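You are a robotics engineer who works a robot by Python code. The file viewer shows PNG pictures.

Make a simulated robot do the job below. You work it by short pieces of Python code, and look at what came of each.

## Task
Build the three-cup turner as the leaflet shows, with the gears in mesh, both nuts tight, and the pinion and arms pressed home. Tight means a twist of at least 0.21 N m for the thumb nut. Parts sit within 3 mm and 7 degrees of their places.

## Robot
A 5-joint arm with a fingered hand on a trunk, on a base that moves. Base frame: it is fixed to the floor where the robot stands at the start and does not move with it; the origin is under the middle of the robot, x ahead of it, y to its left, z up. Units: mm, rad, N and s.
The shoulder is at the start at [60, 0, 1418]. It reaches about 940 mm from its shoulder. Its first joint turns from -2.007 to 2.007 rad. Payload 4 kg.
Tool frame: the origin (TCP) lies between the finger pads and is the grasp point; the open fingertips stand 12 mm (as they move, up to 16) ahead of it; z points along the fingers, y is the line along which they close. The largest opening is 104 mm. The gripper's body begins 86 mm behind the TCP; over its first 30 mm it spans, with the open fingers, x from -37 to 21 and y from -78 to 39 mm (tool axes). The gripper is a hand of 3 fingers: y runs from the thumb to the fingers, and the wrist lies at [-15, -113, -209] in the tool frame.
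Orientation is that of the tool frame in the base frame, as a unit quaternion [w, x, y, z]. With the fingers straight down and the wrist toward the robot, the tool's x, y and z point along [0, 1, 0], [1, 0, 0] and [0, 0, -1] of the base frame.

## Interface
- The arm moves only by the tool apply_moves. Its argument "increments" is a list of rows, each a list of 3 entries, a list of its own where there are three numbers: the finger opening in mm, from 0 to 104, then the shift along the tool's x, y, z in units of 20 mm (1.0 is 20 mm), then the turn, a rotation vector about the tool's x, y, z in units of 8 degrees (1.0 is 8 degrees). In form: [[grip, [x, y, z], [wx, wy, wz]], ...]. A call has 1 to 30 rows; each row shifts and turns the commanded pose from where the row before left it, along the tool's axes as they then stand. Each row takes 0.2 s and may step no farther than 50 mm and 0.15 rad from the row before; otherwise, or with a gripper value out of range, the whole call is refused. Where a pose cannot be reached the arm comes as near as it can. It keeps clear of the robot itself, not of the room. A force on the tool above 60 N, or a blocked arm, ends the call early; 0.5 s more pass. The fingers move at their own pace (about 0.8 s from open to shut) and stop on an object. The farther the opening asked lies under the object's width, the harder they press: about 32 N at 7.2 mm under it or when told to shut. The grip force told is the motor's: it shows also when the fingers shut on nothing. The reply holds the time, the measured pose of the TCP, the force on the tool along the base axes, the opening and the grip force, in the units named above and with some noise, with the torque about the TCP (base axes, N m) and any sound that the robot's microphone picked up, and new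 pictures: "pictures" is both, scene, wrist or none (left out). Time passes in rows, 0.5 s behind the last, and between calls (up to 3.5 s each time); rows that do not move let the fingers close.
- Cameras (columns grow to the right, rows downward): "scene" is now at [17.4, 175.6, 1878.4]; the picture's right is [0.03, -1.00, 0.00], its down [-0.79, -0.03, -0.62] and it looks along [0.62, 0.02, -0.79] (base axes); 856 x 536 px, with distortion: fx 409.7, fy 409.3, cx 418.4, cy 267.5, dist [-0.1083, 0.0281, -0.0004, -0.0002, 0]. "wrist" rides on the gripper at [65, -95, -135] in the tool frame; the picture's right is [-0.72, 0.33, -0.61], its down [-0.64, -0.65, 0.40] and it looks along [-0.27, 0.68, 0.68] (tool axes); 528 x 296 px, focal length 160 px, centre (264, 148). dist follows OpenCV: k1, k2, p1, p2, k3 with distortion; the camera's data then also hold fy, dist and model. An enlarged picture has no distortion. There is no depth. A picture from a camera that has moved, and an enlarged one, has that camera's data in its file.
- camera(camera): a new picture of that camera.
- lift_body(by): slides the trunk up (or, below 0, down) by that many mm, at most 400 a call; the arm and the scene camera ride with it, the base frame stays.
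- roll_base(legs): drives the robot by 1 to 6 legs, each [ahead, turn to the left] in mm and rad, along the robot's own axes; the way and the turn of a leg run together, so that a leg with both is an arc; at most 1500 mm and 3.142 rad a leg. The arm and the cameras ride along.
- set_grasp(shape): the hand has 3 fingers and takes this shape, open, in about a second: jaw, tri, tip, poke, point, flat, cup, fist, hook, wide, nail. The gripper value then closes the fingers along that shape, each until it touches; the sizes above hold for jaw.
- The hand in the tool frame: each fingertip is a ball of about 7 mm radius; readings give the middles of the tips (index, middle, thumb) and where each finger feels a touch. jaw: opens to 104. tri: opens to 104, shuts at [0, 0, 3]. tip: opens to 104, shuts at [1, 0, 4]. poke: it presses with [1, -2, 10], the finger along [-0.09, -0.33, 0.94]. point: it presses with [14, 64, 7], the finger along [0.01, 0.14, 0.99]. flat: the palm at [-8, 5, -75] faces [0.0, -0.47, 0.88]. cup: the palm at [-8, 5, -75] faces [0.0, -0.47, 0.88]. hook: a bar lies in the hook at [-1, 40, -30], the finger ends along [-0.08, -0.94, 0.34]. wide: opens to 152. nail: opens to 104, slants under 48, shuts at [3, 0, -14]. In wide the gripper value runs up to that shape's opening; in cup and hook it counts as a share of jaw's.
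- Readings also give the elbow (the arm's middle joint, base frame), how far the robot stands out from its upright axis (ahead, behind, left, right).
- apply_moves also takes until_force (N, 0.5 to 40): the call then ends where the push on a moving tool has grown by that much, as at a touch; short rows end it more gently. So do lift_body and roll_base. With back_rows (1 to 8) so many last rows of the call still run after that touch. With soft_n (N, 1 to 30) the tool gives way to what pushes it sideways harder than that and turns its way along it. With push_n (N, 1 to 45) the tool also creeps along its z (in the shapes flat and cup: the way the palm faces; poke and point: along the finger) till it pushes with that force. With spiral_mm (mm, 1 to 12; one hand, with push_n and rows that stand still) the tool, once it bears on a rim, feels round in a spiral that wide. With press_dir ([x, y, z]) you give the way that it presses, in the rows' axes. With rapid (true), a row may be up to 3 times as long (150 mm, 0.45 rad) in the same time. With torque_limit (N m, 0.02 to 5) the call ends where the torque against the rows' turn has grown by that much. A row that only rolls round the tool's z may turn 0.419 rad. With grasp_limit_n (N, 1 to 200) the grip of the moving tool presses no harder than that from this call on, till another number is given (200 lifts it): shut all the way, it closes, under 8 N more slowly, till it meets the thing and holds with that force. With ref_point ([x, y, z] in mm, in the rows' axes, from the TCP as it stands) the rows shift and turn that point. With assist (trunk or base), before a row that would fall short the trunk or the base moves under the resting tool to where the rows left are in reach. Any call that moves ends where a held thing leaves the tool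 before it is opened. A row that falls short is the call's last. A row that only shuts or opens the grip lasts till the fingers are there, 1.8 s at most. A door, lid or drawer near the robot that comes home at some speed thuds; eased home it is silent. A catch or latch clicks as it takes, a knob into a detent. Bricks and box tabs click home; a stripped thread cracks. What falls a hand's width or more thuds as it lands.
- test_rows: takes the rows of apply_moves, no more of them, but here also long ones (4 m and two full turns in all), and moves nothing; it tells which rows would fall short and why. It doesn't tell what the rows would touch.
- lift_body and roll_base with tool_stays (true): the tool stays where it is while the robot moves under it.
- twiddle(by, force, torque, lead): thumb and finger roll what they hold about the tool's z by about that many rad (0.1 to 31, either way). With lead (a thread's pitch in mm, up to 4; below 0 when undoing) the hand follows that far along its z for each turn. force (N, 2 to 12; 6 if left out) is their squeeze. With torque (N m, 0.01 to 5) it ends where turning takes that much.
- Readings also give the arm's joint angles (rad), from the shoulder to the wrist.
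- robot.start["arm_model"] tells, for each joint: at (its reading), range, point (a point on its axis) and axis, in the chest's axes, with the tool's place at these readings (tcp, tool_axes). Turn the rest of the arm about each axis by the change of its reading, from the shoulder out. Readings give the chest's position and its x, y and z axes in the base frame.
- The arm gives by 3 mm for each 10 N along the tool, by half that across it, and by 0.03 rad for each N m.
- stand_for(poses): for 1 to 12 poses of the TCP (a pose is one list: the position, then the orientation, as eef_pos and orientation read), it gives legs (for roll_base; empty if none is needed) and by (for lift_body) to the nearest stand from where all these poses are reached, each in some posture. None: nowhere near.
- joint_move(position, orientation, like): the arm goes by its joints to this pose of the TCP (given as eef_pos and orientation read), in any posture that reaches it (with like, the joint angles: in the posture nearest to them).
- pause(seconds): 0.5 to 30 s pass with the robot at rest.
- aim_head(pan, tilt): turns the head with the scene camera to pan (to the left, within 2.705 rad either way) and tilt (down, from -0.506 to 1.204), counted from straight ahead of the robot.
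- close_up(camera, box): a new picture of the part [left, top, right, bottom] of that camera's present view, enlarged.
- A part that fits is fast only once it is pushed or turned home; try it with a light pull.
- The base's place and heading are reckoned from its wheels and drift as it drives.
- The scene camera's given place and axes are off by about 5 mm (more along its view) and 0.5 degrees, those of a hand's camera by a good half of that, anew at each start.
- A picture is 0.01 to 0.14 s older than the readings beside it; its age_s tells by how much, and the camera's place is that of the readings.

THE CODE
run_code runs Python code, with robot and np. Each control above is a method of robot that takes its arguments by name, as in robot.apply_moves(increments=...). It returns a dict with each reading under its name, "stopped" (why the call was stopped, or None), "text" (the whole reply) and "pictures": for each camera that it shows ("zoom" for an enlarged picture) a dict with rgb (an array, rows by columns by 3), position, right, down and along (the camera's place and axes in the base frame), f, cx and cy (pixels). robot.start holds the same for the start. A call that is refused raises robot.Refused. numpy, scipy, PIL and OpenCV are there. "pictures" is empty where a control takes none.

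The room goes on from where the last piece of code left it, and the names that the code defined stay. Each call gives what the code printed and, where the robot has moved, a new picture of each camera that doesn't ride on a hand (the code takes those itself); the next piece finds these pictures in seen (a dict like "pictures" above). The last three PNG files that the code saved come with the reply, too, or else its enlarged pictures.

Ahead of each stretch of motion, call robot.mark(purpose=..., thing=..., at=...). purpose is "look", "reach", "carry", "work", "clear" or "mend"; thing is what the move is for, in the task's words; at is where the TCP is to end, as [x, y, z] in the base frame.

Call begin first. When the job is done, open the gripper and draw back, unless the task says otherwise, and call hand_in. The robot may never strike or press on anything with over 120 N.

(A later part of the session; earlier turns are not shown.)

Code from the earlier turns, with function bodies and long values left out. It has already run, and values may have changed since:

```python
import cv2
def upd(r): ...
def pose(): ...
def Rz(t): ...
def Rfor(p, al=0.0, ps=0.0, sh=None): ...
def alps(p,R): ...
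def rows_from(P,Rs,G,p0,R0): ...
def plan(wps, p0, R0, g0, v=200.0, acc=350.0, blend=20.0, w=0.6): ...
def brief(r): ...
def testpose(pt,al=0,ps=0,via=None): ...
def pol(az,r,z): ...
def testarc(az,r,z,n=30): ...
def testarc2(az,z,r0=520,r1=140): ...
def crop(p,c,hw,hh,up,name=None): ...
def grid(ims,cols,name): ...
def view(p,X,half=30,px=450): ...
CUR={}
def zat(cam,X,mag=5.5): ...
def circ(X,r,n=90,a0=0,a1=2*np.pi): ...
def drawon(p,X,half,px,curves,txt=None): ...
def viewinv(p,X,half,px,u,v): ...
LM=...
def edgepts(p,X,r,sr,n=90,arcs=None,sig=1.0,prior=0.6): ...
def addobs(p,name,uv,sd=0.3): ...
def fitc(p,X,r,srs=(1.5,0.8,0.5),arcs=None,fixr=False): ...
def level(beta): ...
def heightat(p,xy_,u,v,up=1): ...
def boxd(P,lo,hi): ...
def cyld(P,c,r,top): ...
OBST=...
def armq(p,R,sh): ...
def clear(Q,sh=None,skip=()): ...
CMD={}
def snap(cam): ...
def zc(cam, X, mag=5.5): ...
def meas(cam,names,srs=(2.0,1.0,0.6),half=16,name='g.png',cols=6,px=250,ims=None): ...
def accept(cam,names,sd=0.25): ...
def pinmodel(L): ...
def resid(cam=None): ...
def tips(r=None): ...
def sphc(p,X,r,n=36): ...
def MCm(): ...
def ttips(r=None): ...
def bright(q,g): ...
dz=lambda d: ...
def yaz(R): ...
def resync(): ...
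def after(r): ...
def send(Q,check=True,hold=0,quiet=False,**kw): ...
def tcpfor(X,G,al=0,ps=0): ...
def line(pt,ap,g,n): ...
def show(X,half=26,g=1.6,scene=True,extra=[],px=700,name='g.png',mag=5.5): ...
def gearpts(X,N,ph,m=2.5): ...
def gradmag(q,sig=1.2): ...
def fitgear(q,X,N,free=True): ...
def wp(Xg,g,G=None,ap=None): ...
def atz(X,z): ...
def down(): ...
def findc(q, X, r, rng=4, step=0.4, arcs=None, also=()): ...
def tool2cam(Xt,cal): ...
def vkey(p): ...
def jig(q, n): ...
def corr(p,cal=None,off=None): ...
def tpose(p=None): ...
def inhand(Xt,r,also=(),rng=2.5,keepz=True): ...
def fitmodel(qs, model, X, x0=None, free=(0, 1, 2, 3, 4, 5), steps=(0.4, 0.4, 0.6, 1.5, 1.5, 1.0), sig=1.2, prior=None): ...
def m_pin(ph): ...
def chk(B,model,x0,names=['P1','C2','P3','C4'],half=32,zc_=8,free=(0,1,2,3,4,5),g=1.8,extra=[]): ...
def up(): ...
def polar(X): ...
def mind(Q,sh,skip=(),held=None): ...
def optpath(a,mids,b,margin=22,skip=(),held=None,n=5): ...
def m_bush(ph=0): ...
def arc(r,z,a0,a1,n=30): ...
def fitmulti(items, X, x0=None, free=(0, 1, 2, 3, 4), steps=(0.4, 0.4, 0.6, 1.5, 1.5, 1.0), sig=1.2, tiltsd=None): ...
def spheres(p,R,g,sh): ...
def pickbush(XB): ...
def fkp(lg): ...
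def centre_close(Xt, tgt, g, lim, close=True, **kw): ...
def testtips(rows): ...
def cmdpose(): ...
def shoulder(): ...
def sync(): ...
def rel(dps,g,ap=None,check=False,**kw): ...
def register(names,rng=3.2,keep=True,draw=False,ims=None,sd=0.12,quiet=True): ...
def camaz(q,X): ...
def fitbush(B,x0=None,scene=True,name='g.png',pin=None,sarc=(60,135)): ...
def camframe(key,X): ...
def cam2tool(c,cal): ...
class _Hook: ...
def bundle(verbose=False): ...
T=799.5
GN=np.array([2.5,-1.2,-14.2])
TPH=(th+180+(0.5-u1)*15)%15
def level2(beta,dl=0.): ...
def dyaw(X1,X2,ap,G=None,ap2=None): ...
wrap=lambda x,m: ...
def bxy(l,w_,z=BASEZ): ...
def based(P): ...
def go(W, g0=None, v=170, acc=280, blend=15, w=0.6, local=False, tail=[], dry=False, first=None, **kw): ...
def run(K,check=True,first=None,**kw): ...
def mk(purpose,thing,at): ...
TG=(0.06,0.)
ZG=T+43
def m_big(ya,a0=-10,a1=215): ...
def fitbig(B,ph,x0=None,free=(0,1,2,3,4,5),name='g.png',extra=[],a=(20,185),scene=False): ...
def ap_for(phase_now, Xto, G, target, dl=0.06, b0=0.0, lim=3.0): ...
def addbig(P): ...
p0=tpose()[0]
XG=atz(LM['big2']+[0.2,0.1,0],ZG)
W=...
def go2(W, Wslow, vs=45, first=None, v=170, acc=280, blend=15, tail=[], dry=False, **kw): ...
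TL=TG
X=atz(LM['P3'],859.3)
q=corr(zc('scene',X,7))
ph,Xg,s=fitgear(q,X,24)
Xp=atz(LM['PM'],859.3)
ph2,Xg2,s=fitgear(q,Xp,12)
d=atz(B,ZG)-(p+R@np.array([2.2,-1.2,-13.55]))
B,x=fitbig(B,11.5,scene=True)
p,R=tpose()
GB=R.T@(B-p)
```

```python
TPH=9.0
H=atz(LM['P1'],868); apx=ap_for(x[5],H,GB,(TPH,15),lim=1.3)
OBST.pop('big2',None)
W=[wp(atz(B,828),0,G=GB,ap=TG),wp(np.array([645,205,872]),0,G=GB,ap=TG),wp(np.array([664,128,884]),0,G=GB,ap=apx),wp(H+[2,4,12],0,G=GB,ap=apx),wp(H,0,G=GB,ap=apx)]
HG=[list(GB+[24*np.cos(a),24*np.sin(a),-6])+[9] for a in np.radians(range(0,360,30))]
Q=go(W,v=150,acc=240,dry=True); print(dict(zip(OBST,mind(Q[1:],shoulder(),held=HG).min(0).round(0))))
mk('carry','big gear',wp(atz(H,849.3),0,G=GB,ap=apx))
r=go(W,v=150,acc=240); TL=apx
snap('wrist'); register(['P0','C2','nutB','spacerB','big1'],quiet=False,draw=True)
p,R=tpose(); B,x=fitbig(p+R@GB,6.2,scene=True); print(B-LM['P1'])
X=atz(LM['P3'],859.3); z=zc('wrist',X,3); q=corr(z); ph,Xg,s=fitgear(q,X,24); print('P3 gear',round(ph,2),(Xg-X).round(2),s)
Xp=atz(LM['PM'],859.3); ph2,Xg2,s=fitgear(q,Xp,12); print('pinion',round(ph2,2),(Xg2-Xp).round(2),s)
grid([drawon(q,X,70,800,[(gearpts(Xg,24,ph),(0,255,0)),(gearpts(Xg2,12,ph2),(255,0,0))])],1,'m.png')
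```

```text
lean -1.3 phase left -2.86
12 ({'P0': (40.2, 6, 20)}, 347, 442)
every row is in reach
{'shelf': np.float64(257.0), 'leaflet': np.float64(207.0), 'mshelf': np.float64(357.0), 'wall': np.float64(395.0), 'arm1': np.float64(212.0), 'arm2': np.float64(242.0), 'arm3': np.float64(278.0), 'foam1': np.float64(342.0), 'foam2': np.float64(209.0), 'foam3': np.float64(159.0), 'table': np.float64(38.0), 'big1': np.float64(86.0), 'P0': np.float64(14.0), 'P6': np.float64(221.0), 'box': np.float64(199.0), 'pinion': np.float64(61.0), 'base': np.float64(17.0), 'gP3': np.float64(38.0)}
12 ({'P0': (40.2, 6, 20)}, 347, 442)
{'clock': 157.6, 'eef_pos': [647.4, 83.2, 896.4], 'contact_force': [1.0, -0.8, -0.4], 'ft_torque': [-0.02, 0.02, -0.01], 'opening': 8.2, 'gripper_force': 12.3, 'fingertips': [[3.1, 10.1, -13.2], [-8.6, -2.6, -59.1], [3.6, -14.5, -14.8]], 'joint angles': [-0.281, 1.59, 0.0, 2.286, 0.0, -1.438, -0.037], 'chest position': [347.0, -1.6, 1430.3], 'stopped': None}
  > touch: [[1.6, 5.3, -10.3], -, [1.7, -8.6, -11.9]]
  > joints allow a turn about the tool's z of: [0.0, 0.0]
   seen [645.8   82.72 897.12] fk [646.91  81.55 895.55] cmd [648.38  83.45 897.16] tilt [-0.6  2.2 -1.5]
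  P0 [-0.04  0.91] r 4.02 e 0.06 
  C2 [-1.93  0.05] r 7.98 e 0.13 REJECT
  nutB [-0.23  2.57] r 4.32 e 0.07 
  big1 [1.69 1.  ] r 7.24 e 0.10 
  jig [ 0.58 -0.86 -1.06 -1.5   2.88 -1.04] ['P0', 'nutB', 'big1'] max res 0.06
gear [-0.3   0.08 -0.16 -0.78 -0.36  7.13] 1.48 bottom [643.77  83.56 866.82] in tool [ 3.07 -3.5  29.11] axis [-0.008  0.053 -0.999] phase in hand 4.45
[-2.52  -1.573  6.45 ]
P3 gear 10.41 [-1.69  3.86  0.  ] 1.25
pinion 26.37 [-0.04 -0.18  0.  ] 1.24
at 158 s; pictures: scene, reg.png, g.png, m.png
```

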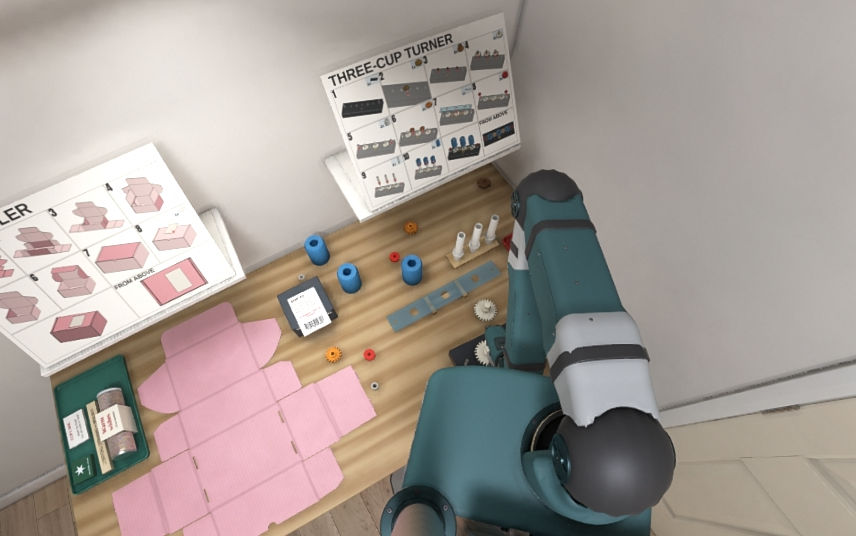

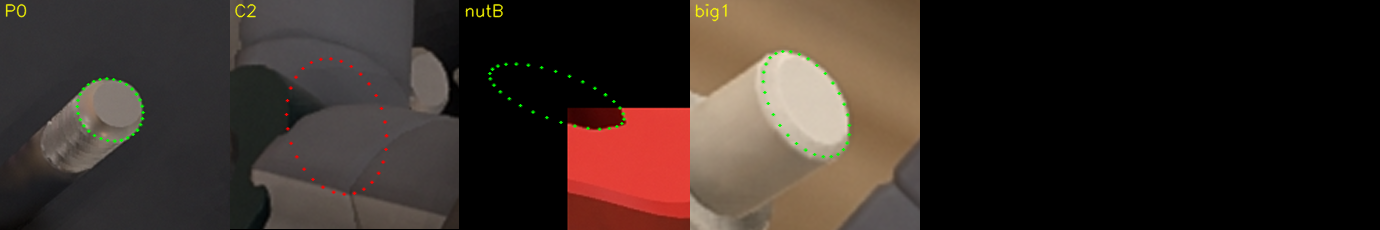

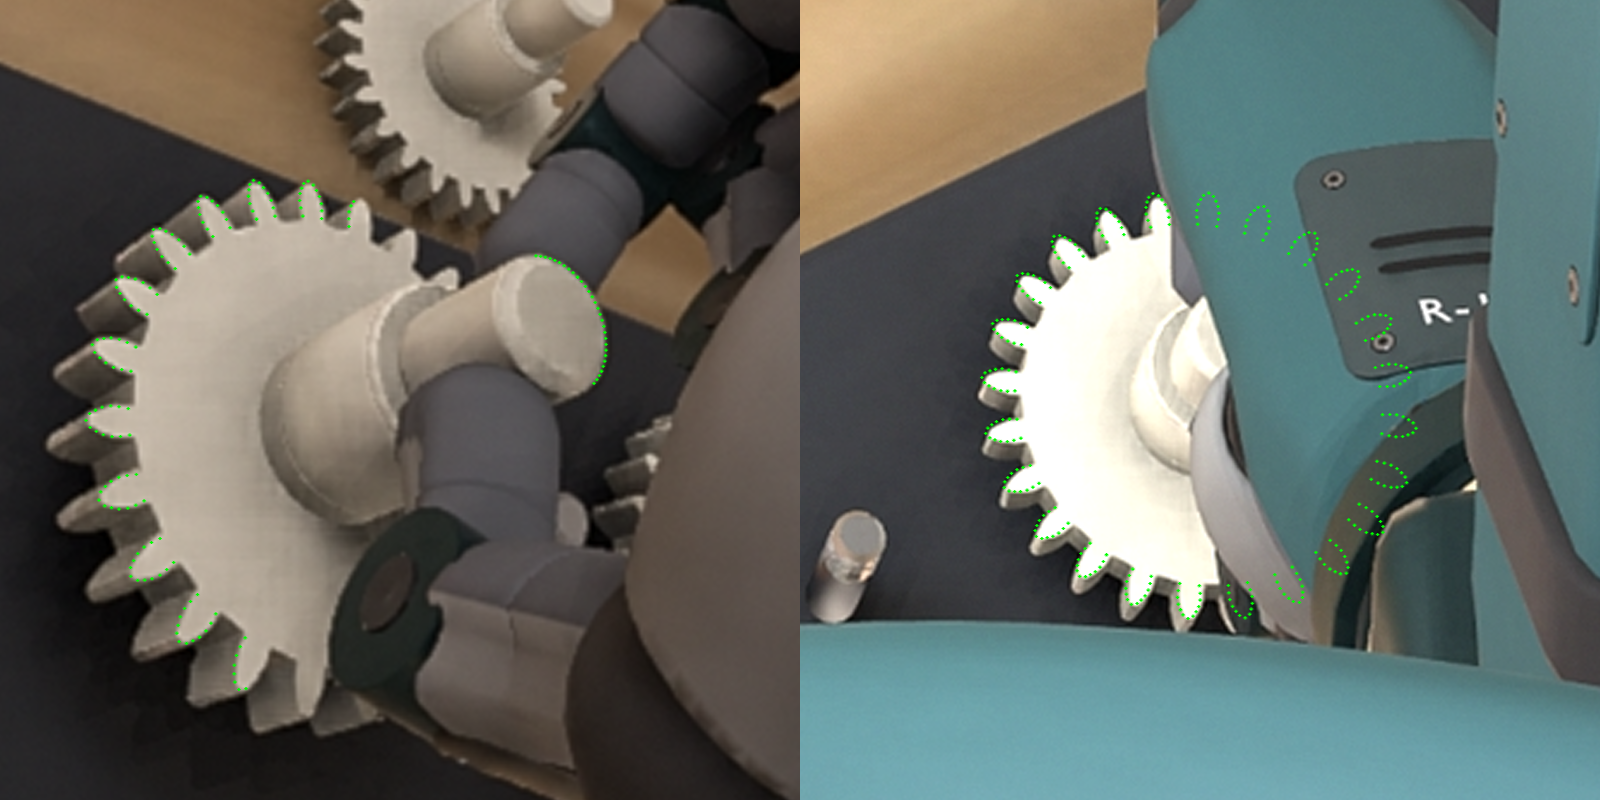

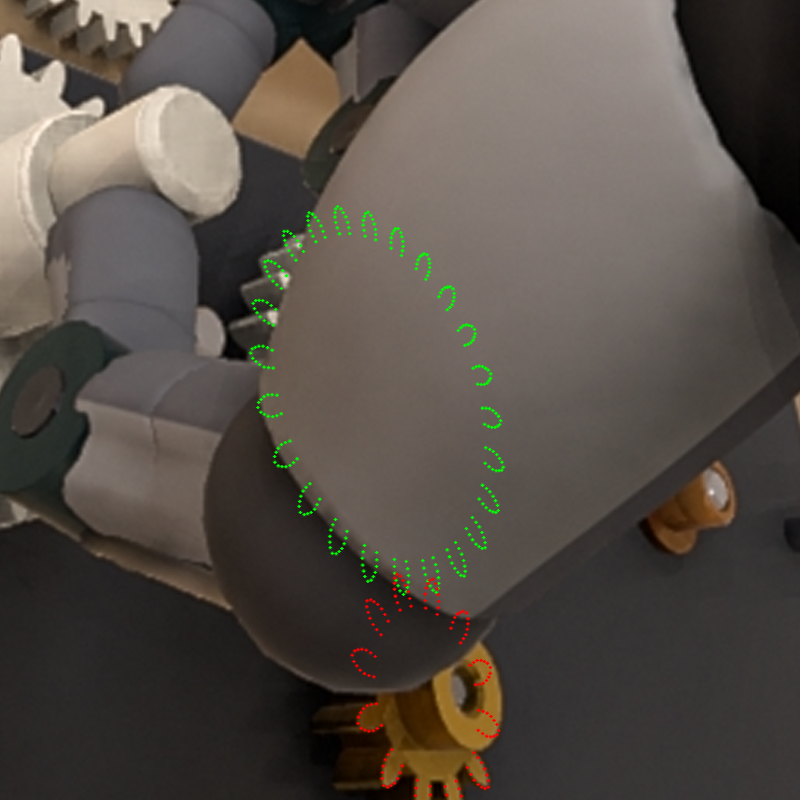

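```python
r=rel([[1.2,0.7,-1.3],[0.8,0.5,-1.2]],0)
snap('wrist'); register(['P0','big1','PM'],quiet=False)
p,R=tpose(); GB=np.array([3.07,-3.5,29.11]); B,x=fitbig(p+R@GB,7.1,scene=True); print(B-LM['P1'])
def scenegear(B,ph,N,ya,a=(10,170),h=10):
    qs=corr(zc('scene',B+dz(h),7)); G0=gearpts([0,0,h],N,ph); an=(np.degrees(np.arctan2(G0[:,1],G0[:,0]))-ya-a[0])%360; k=an<a[1]-a[0]
    xx,P,s=fitmulti([(qs,lambda f:gearpts([0,0,h],N,f)[k])],B,np.r_[np.zeros(5),ph],free=(0,1,5),steps=(0.3,0.3,0.4,0.8,0.8,0.5)); print('scene fit',xx.round(2),round(s,2)); return xx
xx=scenegear(B,x[5],24,yaz(R))
```

```text
{'clock': 158.3, 'eef_pos': [650.0, 84.1, 894.3], 'contact_force': [0.9, 0.3, 0.2], 'ft_torque': [-0.01, 0.0, 0.03], 'opening': 8.2, 'gripper_force': 11.7, 'fingertips': [[3.1, 10.1, -13.2], [-8.6, -2.6, -59.1], [3.6, -14.5, -14.8]], 'joint angles': [-0.284, 1.588, 0.0, 2.276, 0.0, -1.426, -0.033], 'chest position': [347.0, -1.5, 1430.3], 'stopped': None}
  > touch: [[1.8, 5.6, -11.4], -, [2.0, -9.1, -12.0]]
  > joints allow a turn about the tool's z of: [0.0, 0.0]
   seen [649.2   83.74 893.24] fk [650.02  83.46 893.73] cmd [650.38  84.59 894.4 ] tilt [-0.1  2.7 -1.5]
  P0 [-1.22 -0.55] r 3.97 e 0.05 
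  big1 [-1.59 -0.03] r 7.38 e 0.12 REJECT
  PM [ 1.18 -1.99] r 3.26 e 0.03 
  jig [ 1.53  0.13 -1.08  5.14  1.71 -6.32] ['P0', 'PM'] max res 0.1
gear [ 0.1  -0.16 -0.22 -0.51 -0.27  6.73] 1.48 bottom [648.12  85.8  862.52] in tool [ 2.89 -3.47 29.34] axis [-0.007  0.055 -0.998] phase in hand 4.26
[1.829 0.675 2.148]
scene fit [-0.74 -0.4   0.    0.    0.    6.81] 2.52
at 158 s; pictures: scene, g.png
```

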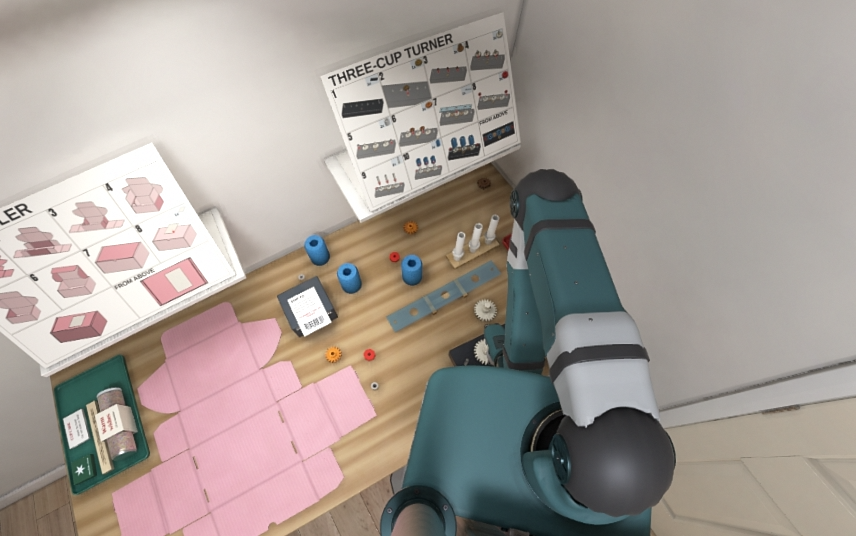

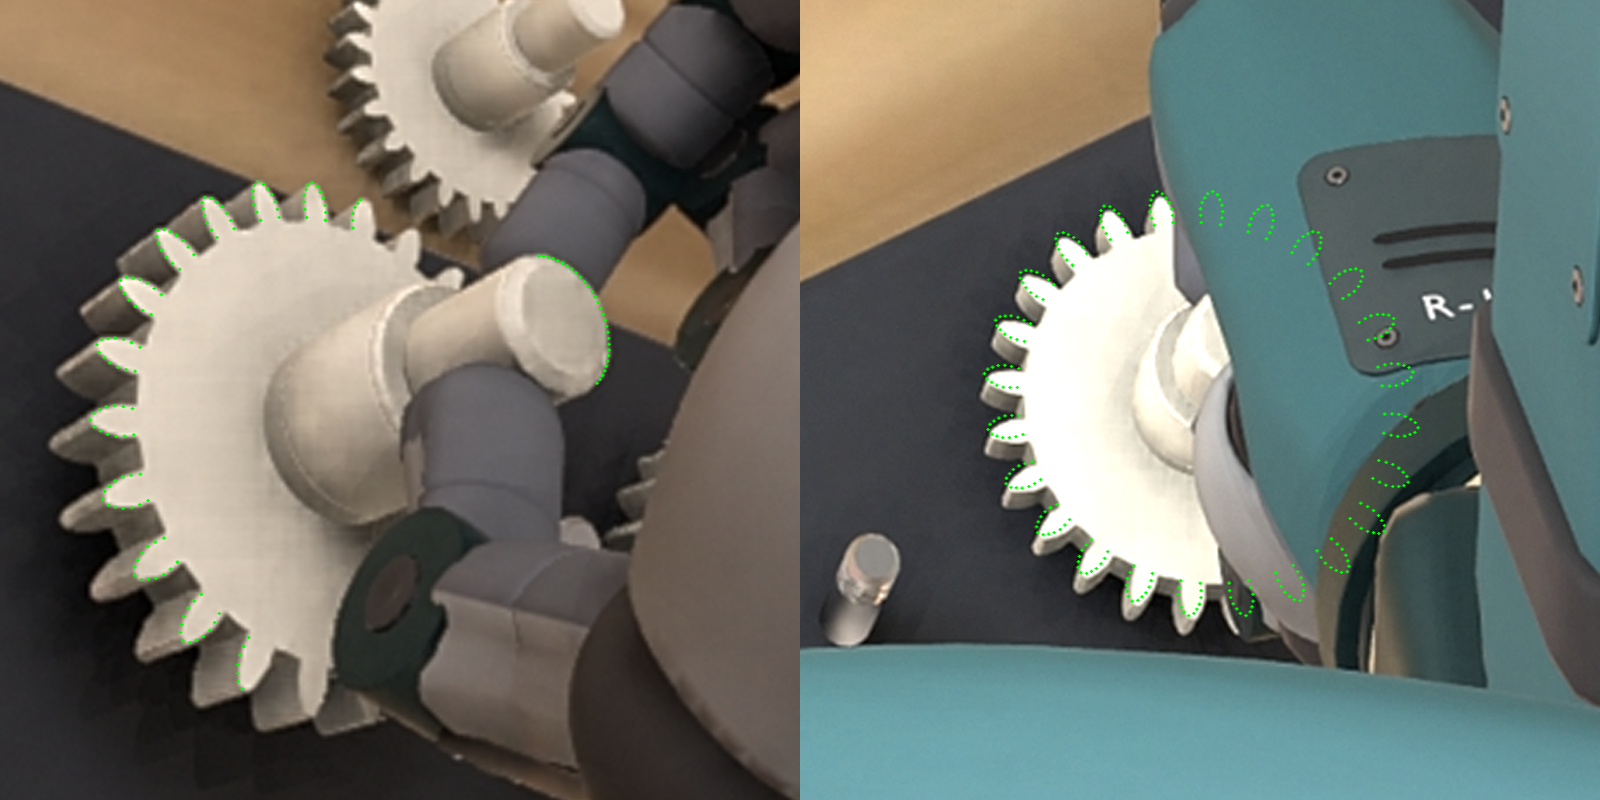

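```python
r=rel([[-0.9,-0.5,-1.3],[-0.3,-0.2,-1.4]]+[[0,0,-1.5]]*3+[[0,0,-2.2]]*3+[[0,0,-1.5]]*2,0,until_force=5)
snap('wrist'); register(['P0','big1'],quiet=False)
p,R=tpose(); B,x=fitbig(p+R@GB,7.1,scene=True); print(B-atz(LM['P1'],849.3)); xx=scenegear(atz(LM['P1'],849.3),x[5],24,yaz(R))
```

```text
{'clock': 160.1, 'eef_pos': [646.9, 84.4, 888.6], 'contact_force': [0.2, -0.4, -0.1], 'ft_torque': [0.03, 0.04, 0.01], 'opening': 8.3, 'gripper_force': 11.7, 'fingertips': [[3.1, 10.1, -13.2], [-8.6, -2.6, -59.1], [1.4, -14.1, -15.0]], 'joint angles': [-0.286, 1.606, 0.0, 2.262, 0.0, -1.429, -0.033], 'chest position': [346.9, -1.6, 1430.3], 'stopped': "stopped in row 6: the force on the tool changed by as much as was asked; the commanded pose now lies on the row's line, as far along as the tool got"}
  > touch: [[1.8, 5.7, -10.5], -, [2.3, -9.2, -12.2]]
  > joints allow a turn about the tool's z of: [0.0, 0.0]
  > stopped in row 6: the force on the tool changed by as much as was asked; the commanded pose now lies on the row's line, as far along as the tool got
   seen [647.66  83.03 889.74] fk [647.7   83.23 888.37] cmd [649.27  84.03 877.44] tilt [-2.2  2.4 -0.2]
  P0 [ 0.09 -0.78] r 4.01 e 0.06 
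  big1 [ 1.8  -0.67] r 7.21 e 0.11 
  jig [ 0.42  0.74 -1.02  0.15  2.63 -1.57] ['P0', 'big1'] max res 0.04
gear [ 0.22  0.07  0.03 -0.82 -0.38  7.27] 1.51 bottom [645.66  85.56 859.47] in tool [ 3.07 -3.27 29.09] axis [-0.007  0.053 -0.999] phase in hand 4.47
[-0.622  0.431 10.168]
scene fit [ 1.51 -0.81  0.    0.    0.    6.91] 2.61
at 160 s; pictures: scene, g.png
```

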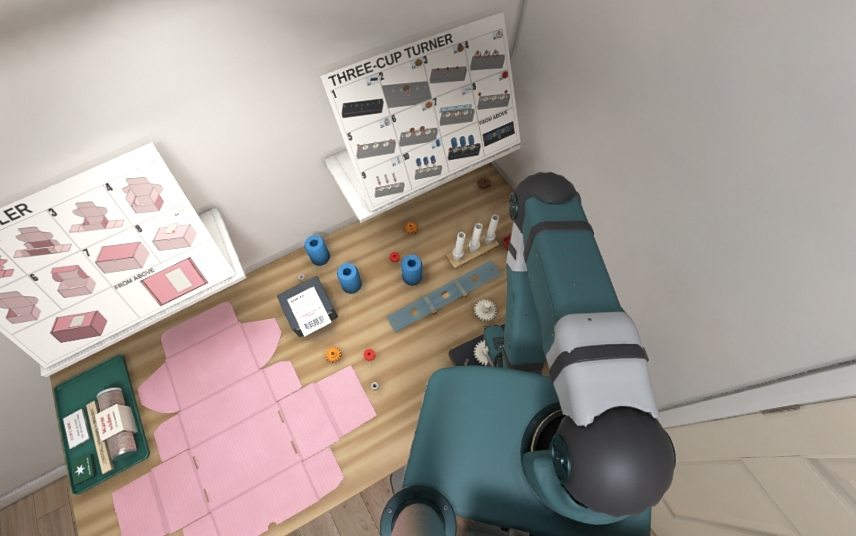

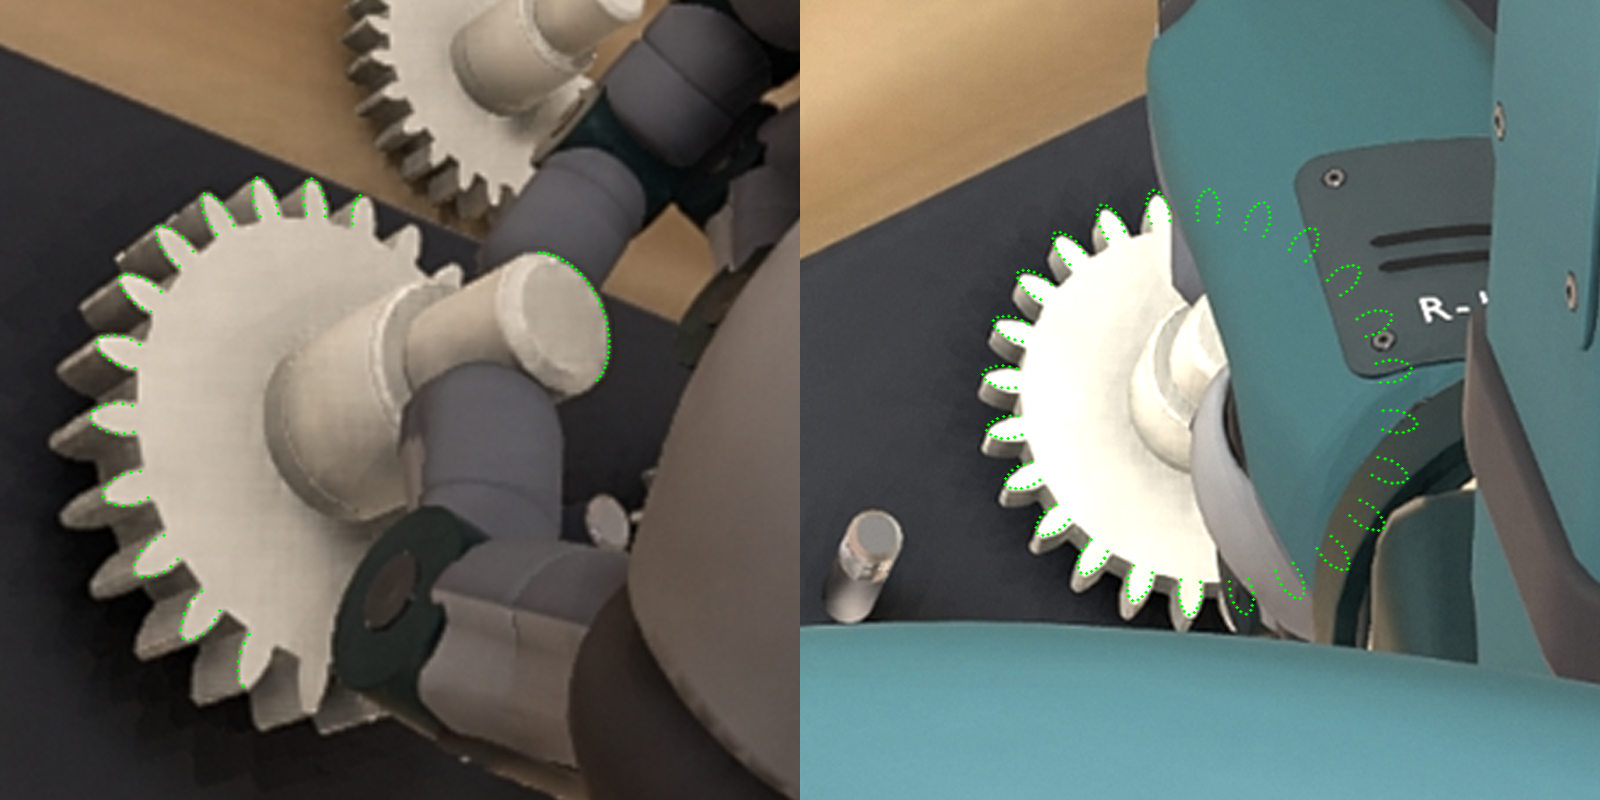

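```python
print(cmdpose()[0])
r=rel([[0.9,0,-0.6],[0,0,-1.2],[0,0,-1.5]]+[[0,0,-2.]]*3+[[0,0,-1.5]]*2,0,until_force=6)
snap('wrist'); register(['P0','big1'],quiet=False)
p,R=tpose(); B,x=fitbig(p+R@GB,7.1,scene=True); print(B-atz(LM['P1'],849.3)); xx=scenegear(atz(LM['P1'],849.3),x[5],24,yaz(R))
```

```text
[649.036  84.133 889.728]
{'clock': 162.1, 'eef_pos': [648.3, 82.3, 877.4], 'contact_force': [2.0, 0.7, 0.7], 'ft_torque': [0.05, -0.01, 0.0], 'opening': 8.3, 'gripper_force': 12.1, 'fingertips': [[3.1, 10.1, -13.2], [-8.6, -2.6, -59.1], [1.4, -14.1, -15.0]], 'joint angles': [-0.284, 1.635, 0.0, 2.225, 0.0, -1.422, -0.035], 'chest position': [347.0, -1.4, 1430.3], 'stopped': None}
  > touch: [[2.3, 6.3, -10.1], -, [2.7, -9.0, -11.7]]
  > joints allow a turn about the tool's z of: [0.0, 0.0]
   seen [648.73  83.25 878.37] fk [648.83  83.09 877.01] cmd [649.94  84.13 877.43] tilt [-1.8  2.9 -1.9]
  P0 [ 0.64 -0.24] r 4.03 e 0.05 
  big1 [1.19 0.48] r 6.89 e 0.13 REJECT
  jig [-0.45  0.26 -0.27 -0.01 -0.06 -0.03] ['P0'] max res 0.01
gear [ 0.5   0.14  0.13 -0.62 -1.14  7.39] 1.6 bottom [646.29  85.35 848.91] in tool [ 3.05 -2.98 29.01] axis [-0.007  0.041 -0.999] phase in hand 4.63
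[ 0.007  0.22  -0.389]
scene fit [-0.92  0.01  0.    0.    0.    6.88] 2.7
at 162 s; pictures: scene, g.png
```

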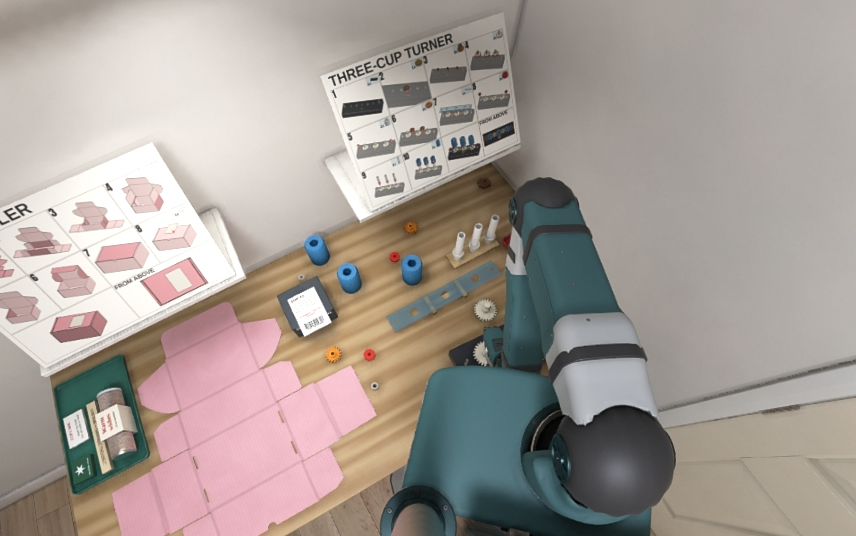

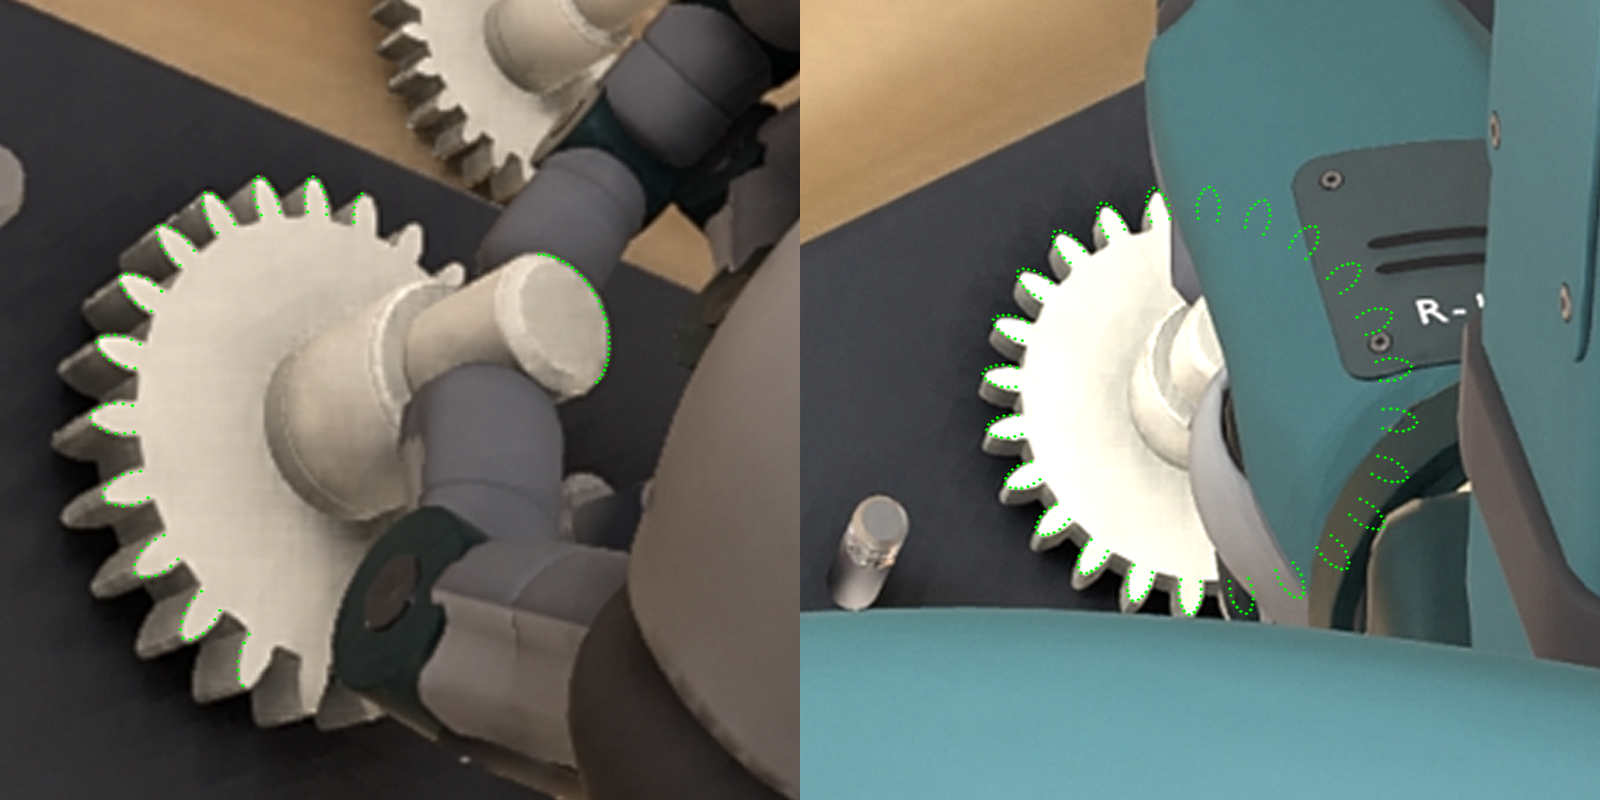

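```python
def turn_held(dphi,b0,G=GN,dl=0.06,g=0,dzz=0.,n=3):
    pc,Rc=sync(); X=pc+Rc@G; b1=b0-dphi/1.40; K=[]
    for t in np.linspace(0,1,n+1)[1:]:
        ap=level2(np.radians(b0+(b1-b0)*t),dl); K.append(wp(X+dz(dzz*t),g,G=G,ap=ap))
    print('yaw change',yaz(Rfor(np.array(K[-1][:3]),*ap))-yaz(Rc)); run(K); return b1,ap
mk('work','big gear',tpose()[0])
b1,TL=turn_held(1.8,-1.3,G=np.array([2.3,-1.4,-11.]))
snap('wrist'); register(['P0'])
p,R=tpose(); B,x=fitbig(p+R@GB,8.8,scene=False); xx=scenegear(atz(LM['P1'],849.3),x[5],24,yaz(R))
```

```text
yaw change 1.7628221894787828
{'clock': 162.9, 'eef_pos': [650.0, 83.6, 877.5], 'contact_force': [0.0, 1.1, -0.5], 'ft_torque': [-0.02, 0.03, -0.04], 'opening': 8.2, 'gripper_force': 11.9, 'fingertips': [[3.1, 10.1, -13.2], [-8.6, -2.6, -59.1], [1.4, -14.1, -15.0]], 'joint angles': [-0.288, 1.635, 0.0, 2.224, 0.0, -1.428, -0.068], 'chest position': [347.0, -1.5, 1430.3], 'stopped': None}
  > touch: [[1.9, 5.4, -11.7], -, [1.5, -8.7, -11.8]]
  > joints allow a turn about the tool's z of: [0.0, 0.0]
   seen [649.89  83.09 877.94] fk [650.2   83.26 877.44] cmd [650.17  83.73 877.12] tilt [ 1.2 -1.4 -0.6]
  jig [-0.12  0.54 -0.02  0.03 -0.   -0.16] ['P0'] max res 0.01
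gear [-0.06  0.27  0.24 -1.38 -0.99  9.07] 1.59 bottom [647.52  85.01 848.78] in tool [ 3.33 -3.45 28.86] axis [-0.016  0.054 -0.998] phase in hand 4.48
scene fit [ 0.18 -0.25  0.    0.    0.    8.6 ] 2.72
at 163 s; pictures: scene, g.png
```

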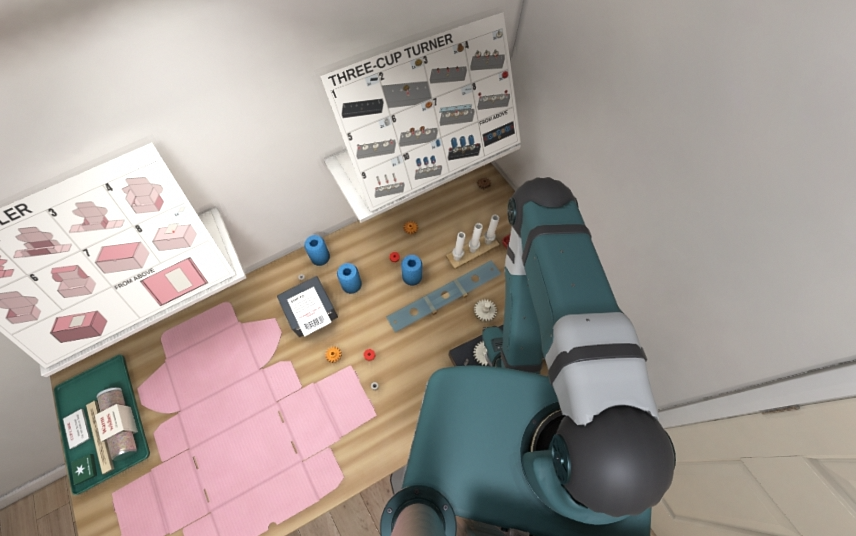

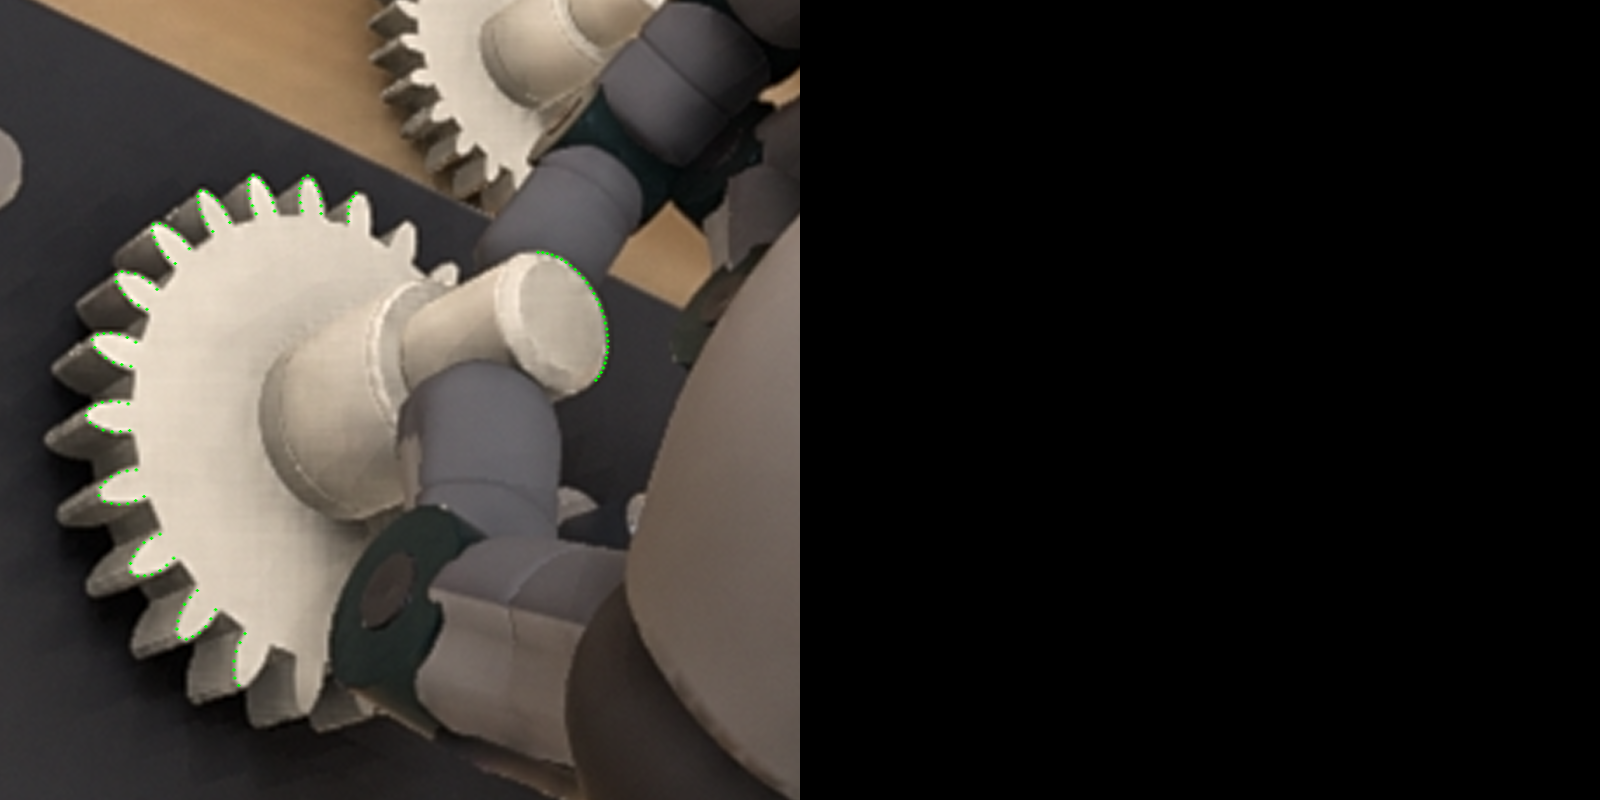

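```python
addbig('P1'); TG2=level2(np.radians(2.5),0.06)
p0=cmdpose()[0]; XG=atz(LM['big1']+[0.4,-0.1,0],ZG)
W=[list(p0+[0,0,32])+list(TL)+[28],wp(np.array([740,100,922]),30,ap=TG2),wp(atz(XG,895),30,ap=TG2),wp(atz(XG,858),29,ap=TG2)]
Q=go2(W,wp(XG,27,ap=TG2),vs=30,first=25,dry=True); print(dict(zip(OBST,mind(Q[2:],shoulder()).min(0).round(0))))
mk('reach','big gear',wp(XG,30,ap=TG2))
r=go2(W,wp(XG,27,ap=TG2),vs=30,first=25); TL=TG2
snap('wrist'); register(['P0','nutB','foam3','P4','C4','C2','P2'],quiet=False,draw=True)
B,x=fitbig(atz(LM['big1'],T),13.0,free=(0,1,5),scene=True); p,R=tpose(); print('axis in tool',(R.T@(atz(B,ZG)-p)).round(2))
X=atz(LM['P1'],859.3); q=corr(zc('scene',X,7)); ph,Xg,s=fitgear(q,X,24); print('P1 gear',round(ph,2),(Xg-X).round(2),s)
grid([drawon(q,X,50,700,[(gearpts(Xg,24,ph),(0,255,0))]),cv2.resize(CUR['wrist']['rgb'],None,fx=2,fy=2,interpolation=cv2.INTER_CUBIC)],2,'m.png')
```

```text
13 ({'big1': (-1.6, 12, 15), 'P0': (43.0, 0, 15), 'base': (20.9, 12, 20), 'gP3': (40.7, 12, 21), 'gP1': (1.6, 0, 15)}, 350, 478)
every row is in reach
{'shelf': np.float64(247.0), 'leaflet': np.float64(250.0), 'mshelf': np.float64(468.0), 'wall': np.float64(403.0), 'arm1': np.float64(114.0), 'arm2': np.float64(122.0), 'arm3': np.float64(148.0), 'foam1': np.float64(448.0), 'foam2': np.float64(319.0), 'foam3': np.float64(174.0), 'table': np.float64(58.0), 'big1': np.float64(-2.0), 'P0': np.float64(57.0), 'P6': np.float64(171.0), 'box': np.float64(339.0), 'pinion': np.float64(92.0), 'base': np.float64(21.0), 'gP3': np.float64(41.0), 'gP1': np.float64(14.0)}
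13 ({'big1': (-1.6, 12, 15), 'P0': (43.0, 0, 15), 'base': (20.9, 12, 20), 'gP3': (40.7, 12, 21), 'gP1': (1.6, 0, 15)}, 350, 478)
{'clock': 166.6, 'eef_pos': [780.9, 101.6, 827.8], 'contact_force': [-0.1, 0.0, 0.1], 'ft_torque': [-0.01, 0.01, -0.01], 'opening': 27.8, 'gripper_force': 0.0, 'fingertips': [[1.3, 20.9, -14.6], [-8.5, -3.6, -47.4], [2.7, -22.0, -14.7]], 'joint angles': [-0.223, 1.62, 0.0, 1.847, 0.0, -1.035, 0.07], 'chest position': [347.0, -1.5, 1430.3], 'stopped': None}
  > joints allow a turn about the tool's z of: [0.0, 0.0]
   seen [780.09 100.63 829.54] fk [780.21 100.51 827.54] cmd [782.   101.73 828.3 ] tilt [ 1.  -2.2 -1.5]
  jig [0. 0. 0. 0. 0. 0.] [] max res None
gear [ 1.34 -1.01  0.    0.    0.   13.23] 1.68 bottom [780.6  102.33 799.5 ] in tool [ 0.26 -1.09 30.07] axis [ 0.044  0.062 -0.997] phase in hand 3.62
axis in tool [  2.16   1.59 -12.8 ]
P1 gear 6.89 [ 0.25 -0.01  0.  ] 1.76
at 167 s; pictures: scene, g.png
```

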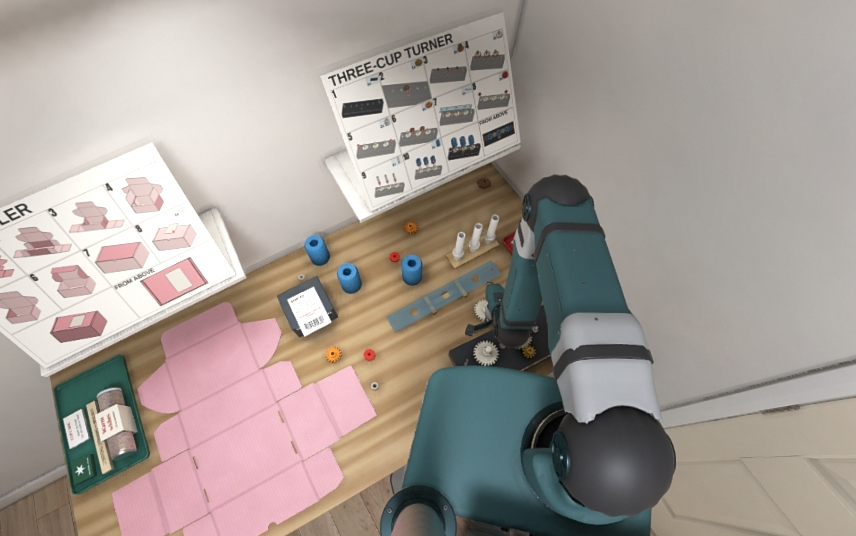

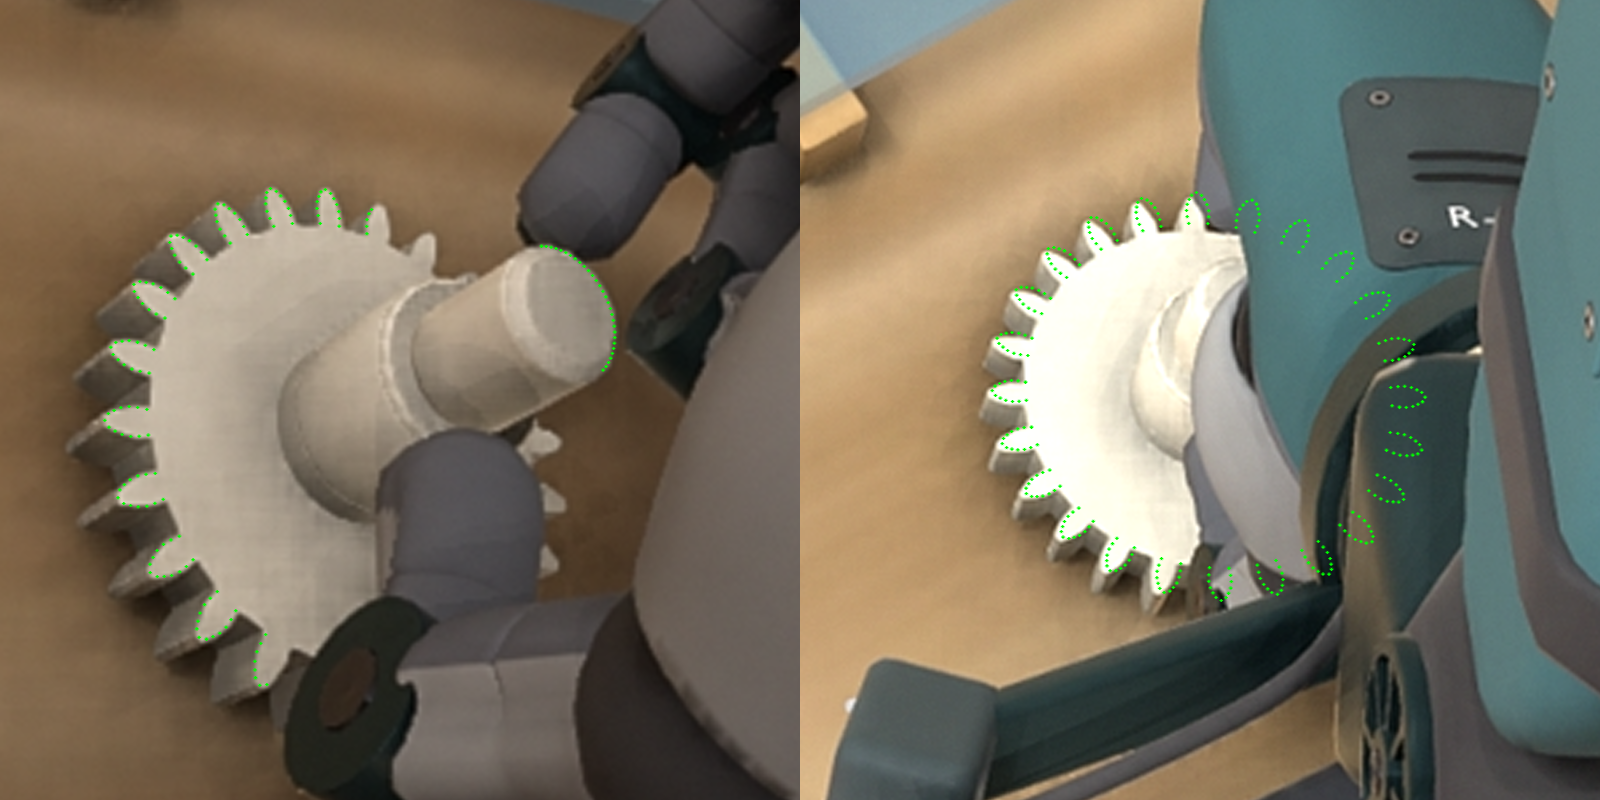

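```python
B,x=fitbig(B,13.2,free=(0,1,2,5),a=(10,185)); p,R=tpose(); A_=R.T@(B+dz(43)-p); print('axis in tool',A_.round(2))
d=R@(A_-np.array([2.4,-1.3,A_[2]])); d[2]=0; print(d)
r=rel([d*0.75,[0,0,0]],[24,0],grasp_limit_n=12)
snap('wrist'); B,x=fitbig(B,13.2,scene=True); p,R=tpose(); GB=R.T@(B-p); xx=scenegear(atz(LM['big1'],T),x[5],24,yaz(R))
```

```text
gear [-0.66  0.14  0.8   0.    0.   13.05] 1.7 bottom [779.93 102.47 800.3 ] in tool [ 0.54 -1.67 29.25] axis [ 0.044  0.062 -0.997] phase in hand 3.44
axis in tool [  2.45   1.01 -13.62]
[2.263 0.43  0.   ]
{'clock': 168.3, 'eef_pos': [783.6, 103.1, 827.4], 'contact_force': [0.2, 0.8, -0.2], 'ft_torque': [-0.01, 0.03, -0.01], 'opening': 9.8, 'gripper_force': 11.9, 'fingertips': [[3.6, 10.9, -14.9], [-9.0, -3.8, -52.1], [3.7, -13.8, -15.0]], 'joint angles': [-0.223, 1.618, 0.0, 1.841, 0.0, -1.028, 0.07], 'chest position': [346.9, -1.5, 1430.3], 'stopped': None}
  > touch: [[4.6, 5.6, -11.8], -, [1.9, -8.2, -11.9]]
  > joints allow a turn about the tool's z of: [0.0, 0.0]
   seen [782.21 101.33 828.06] fk [783.12 101.19 827.73] cmd [783.55 101.92 828.25] tilt [ 2.9 -4.8 -1.5]
gear [ 1.1   0.99 -1.29  0.38 -0.55 16.59] 1.7 bottom [781.04 103.47 799.  ] in tool [ 0.98 -2.7  29.02] axis [ 0.041  0.055 -0.998] phase in hand 7.01
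scene fit [ 1.59  0.47  0.    0.    0.   16.27] 1.98
at 168 s; pictures: scene, g.png
```

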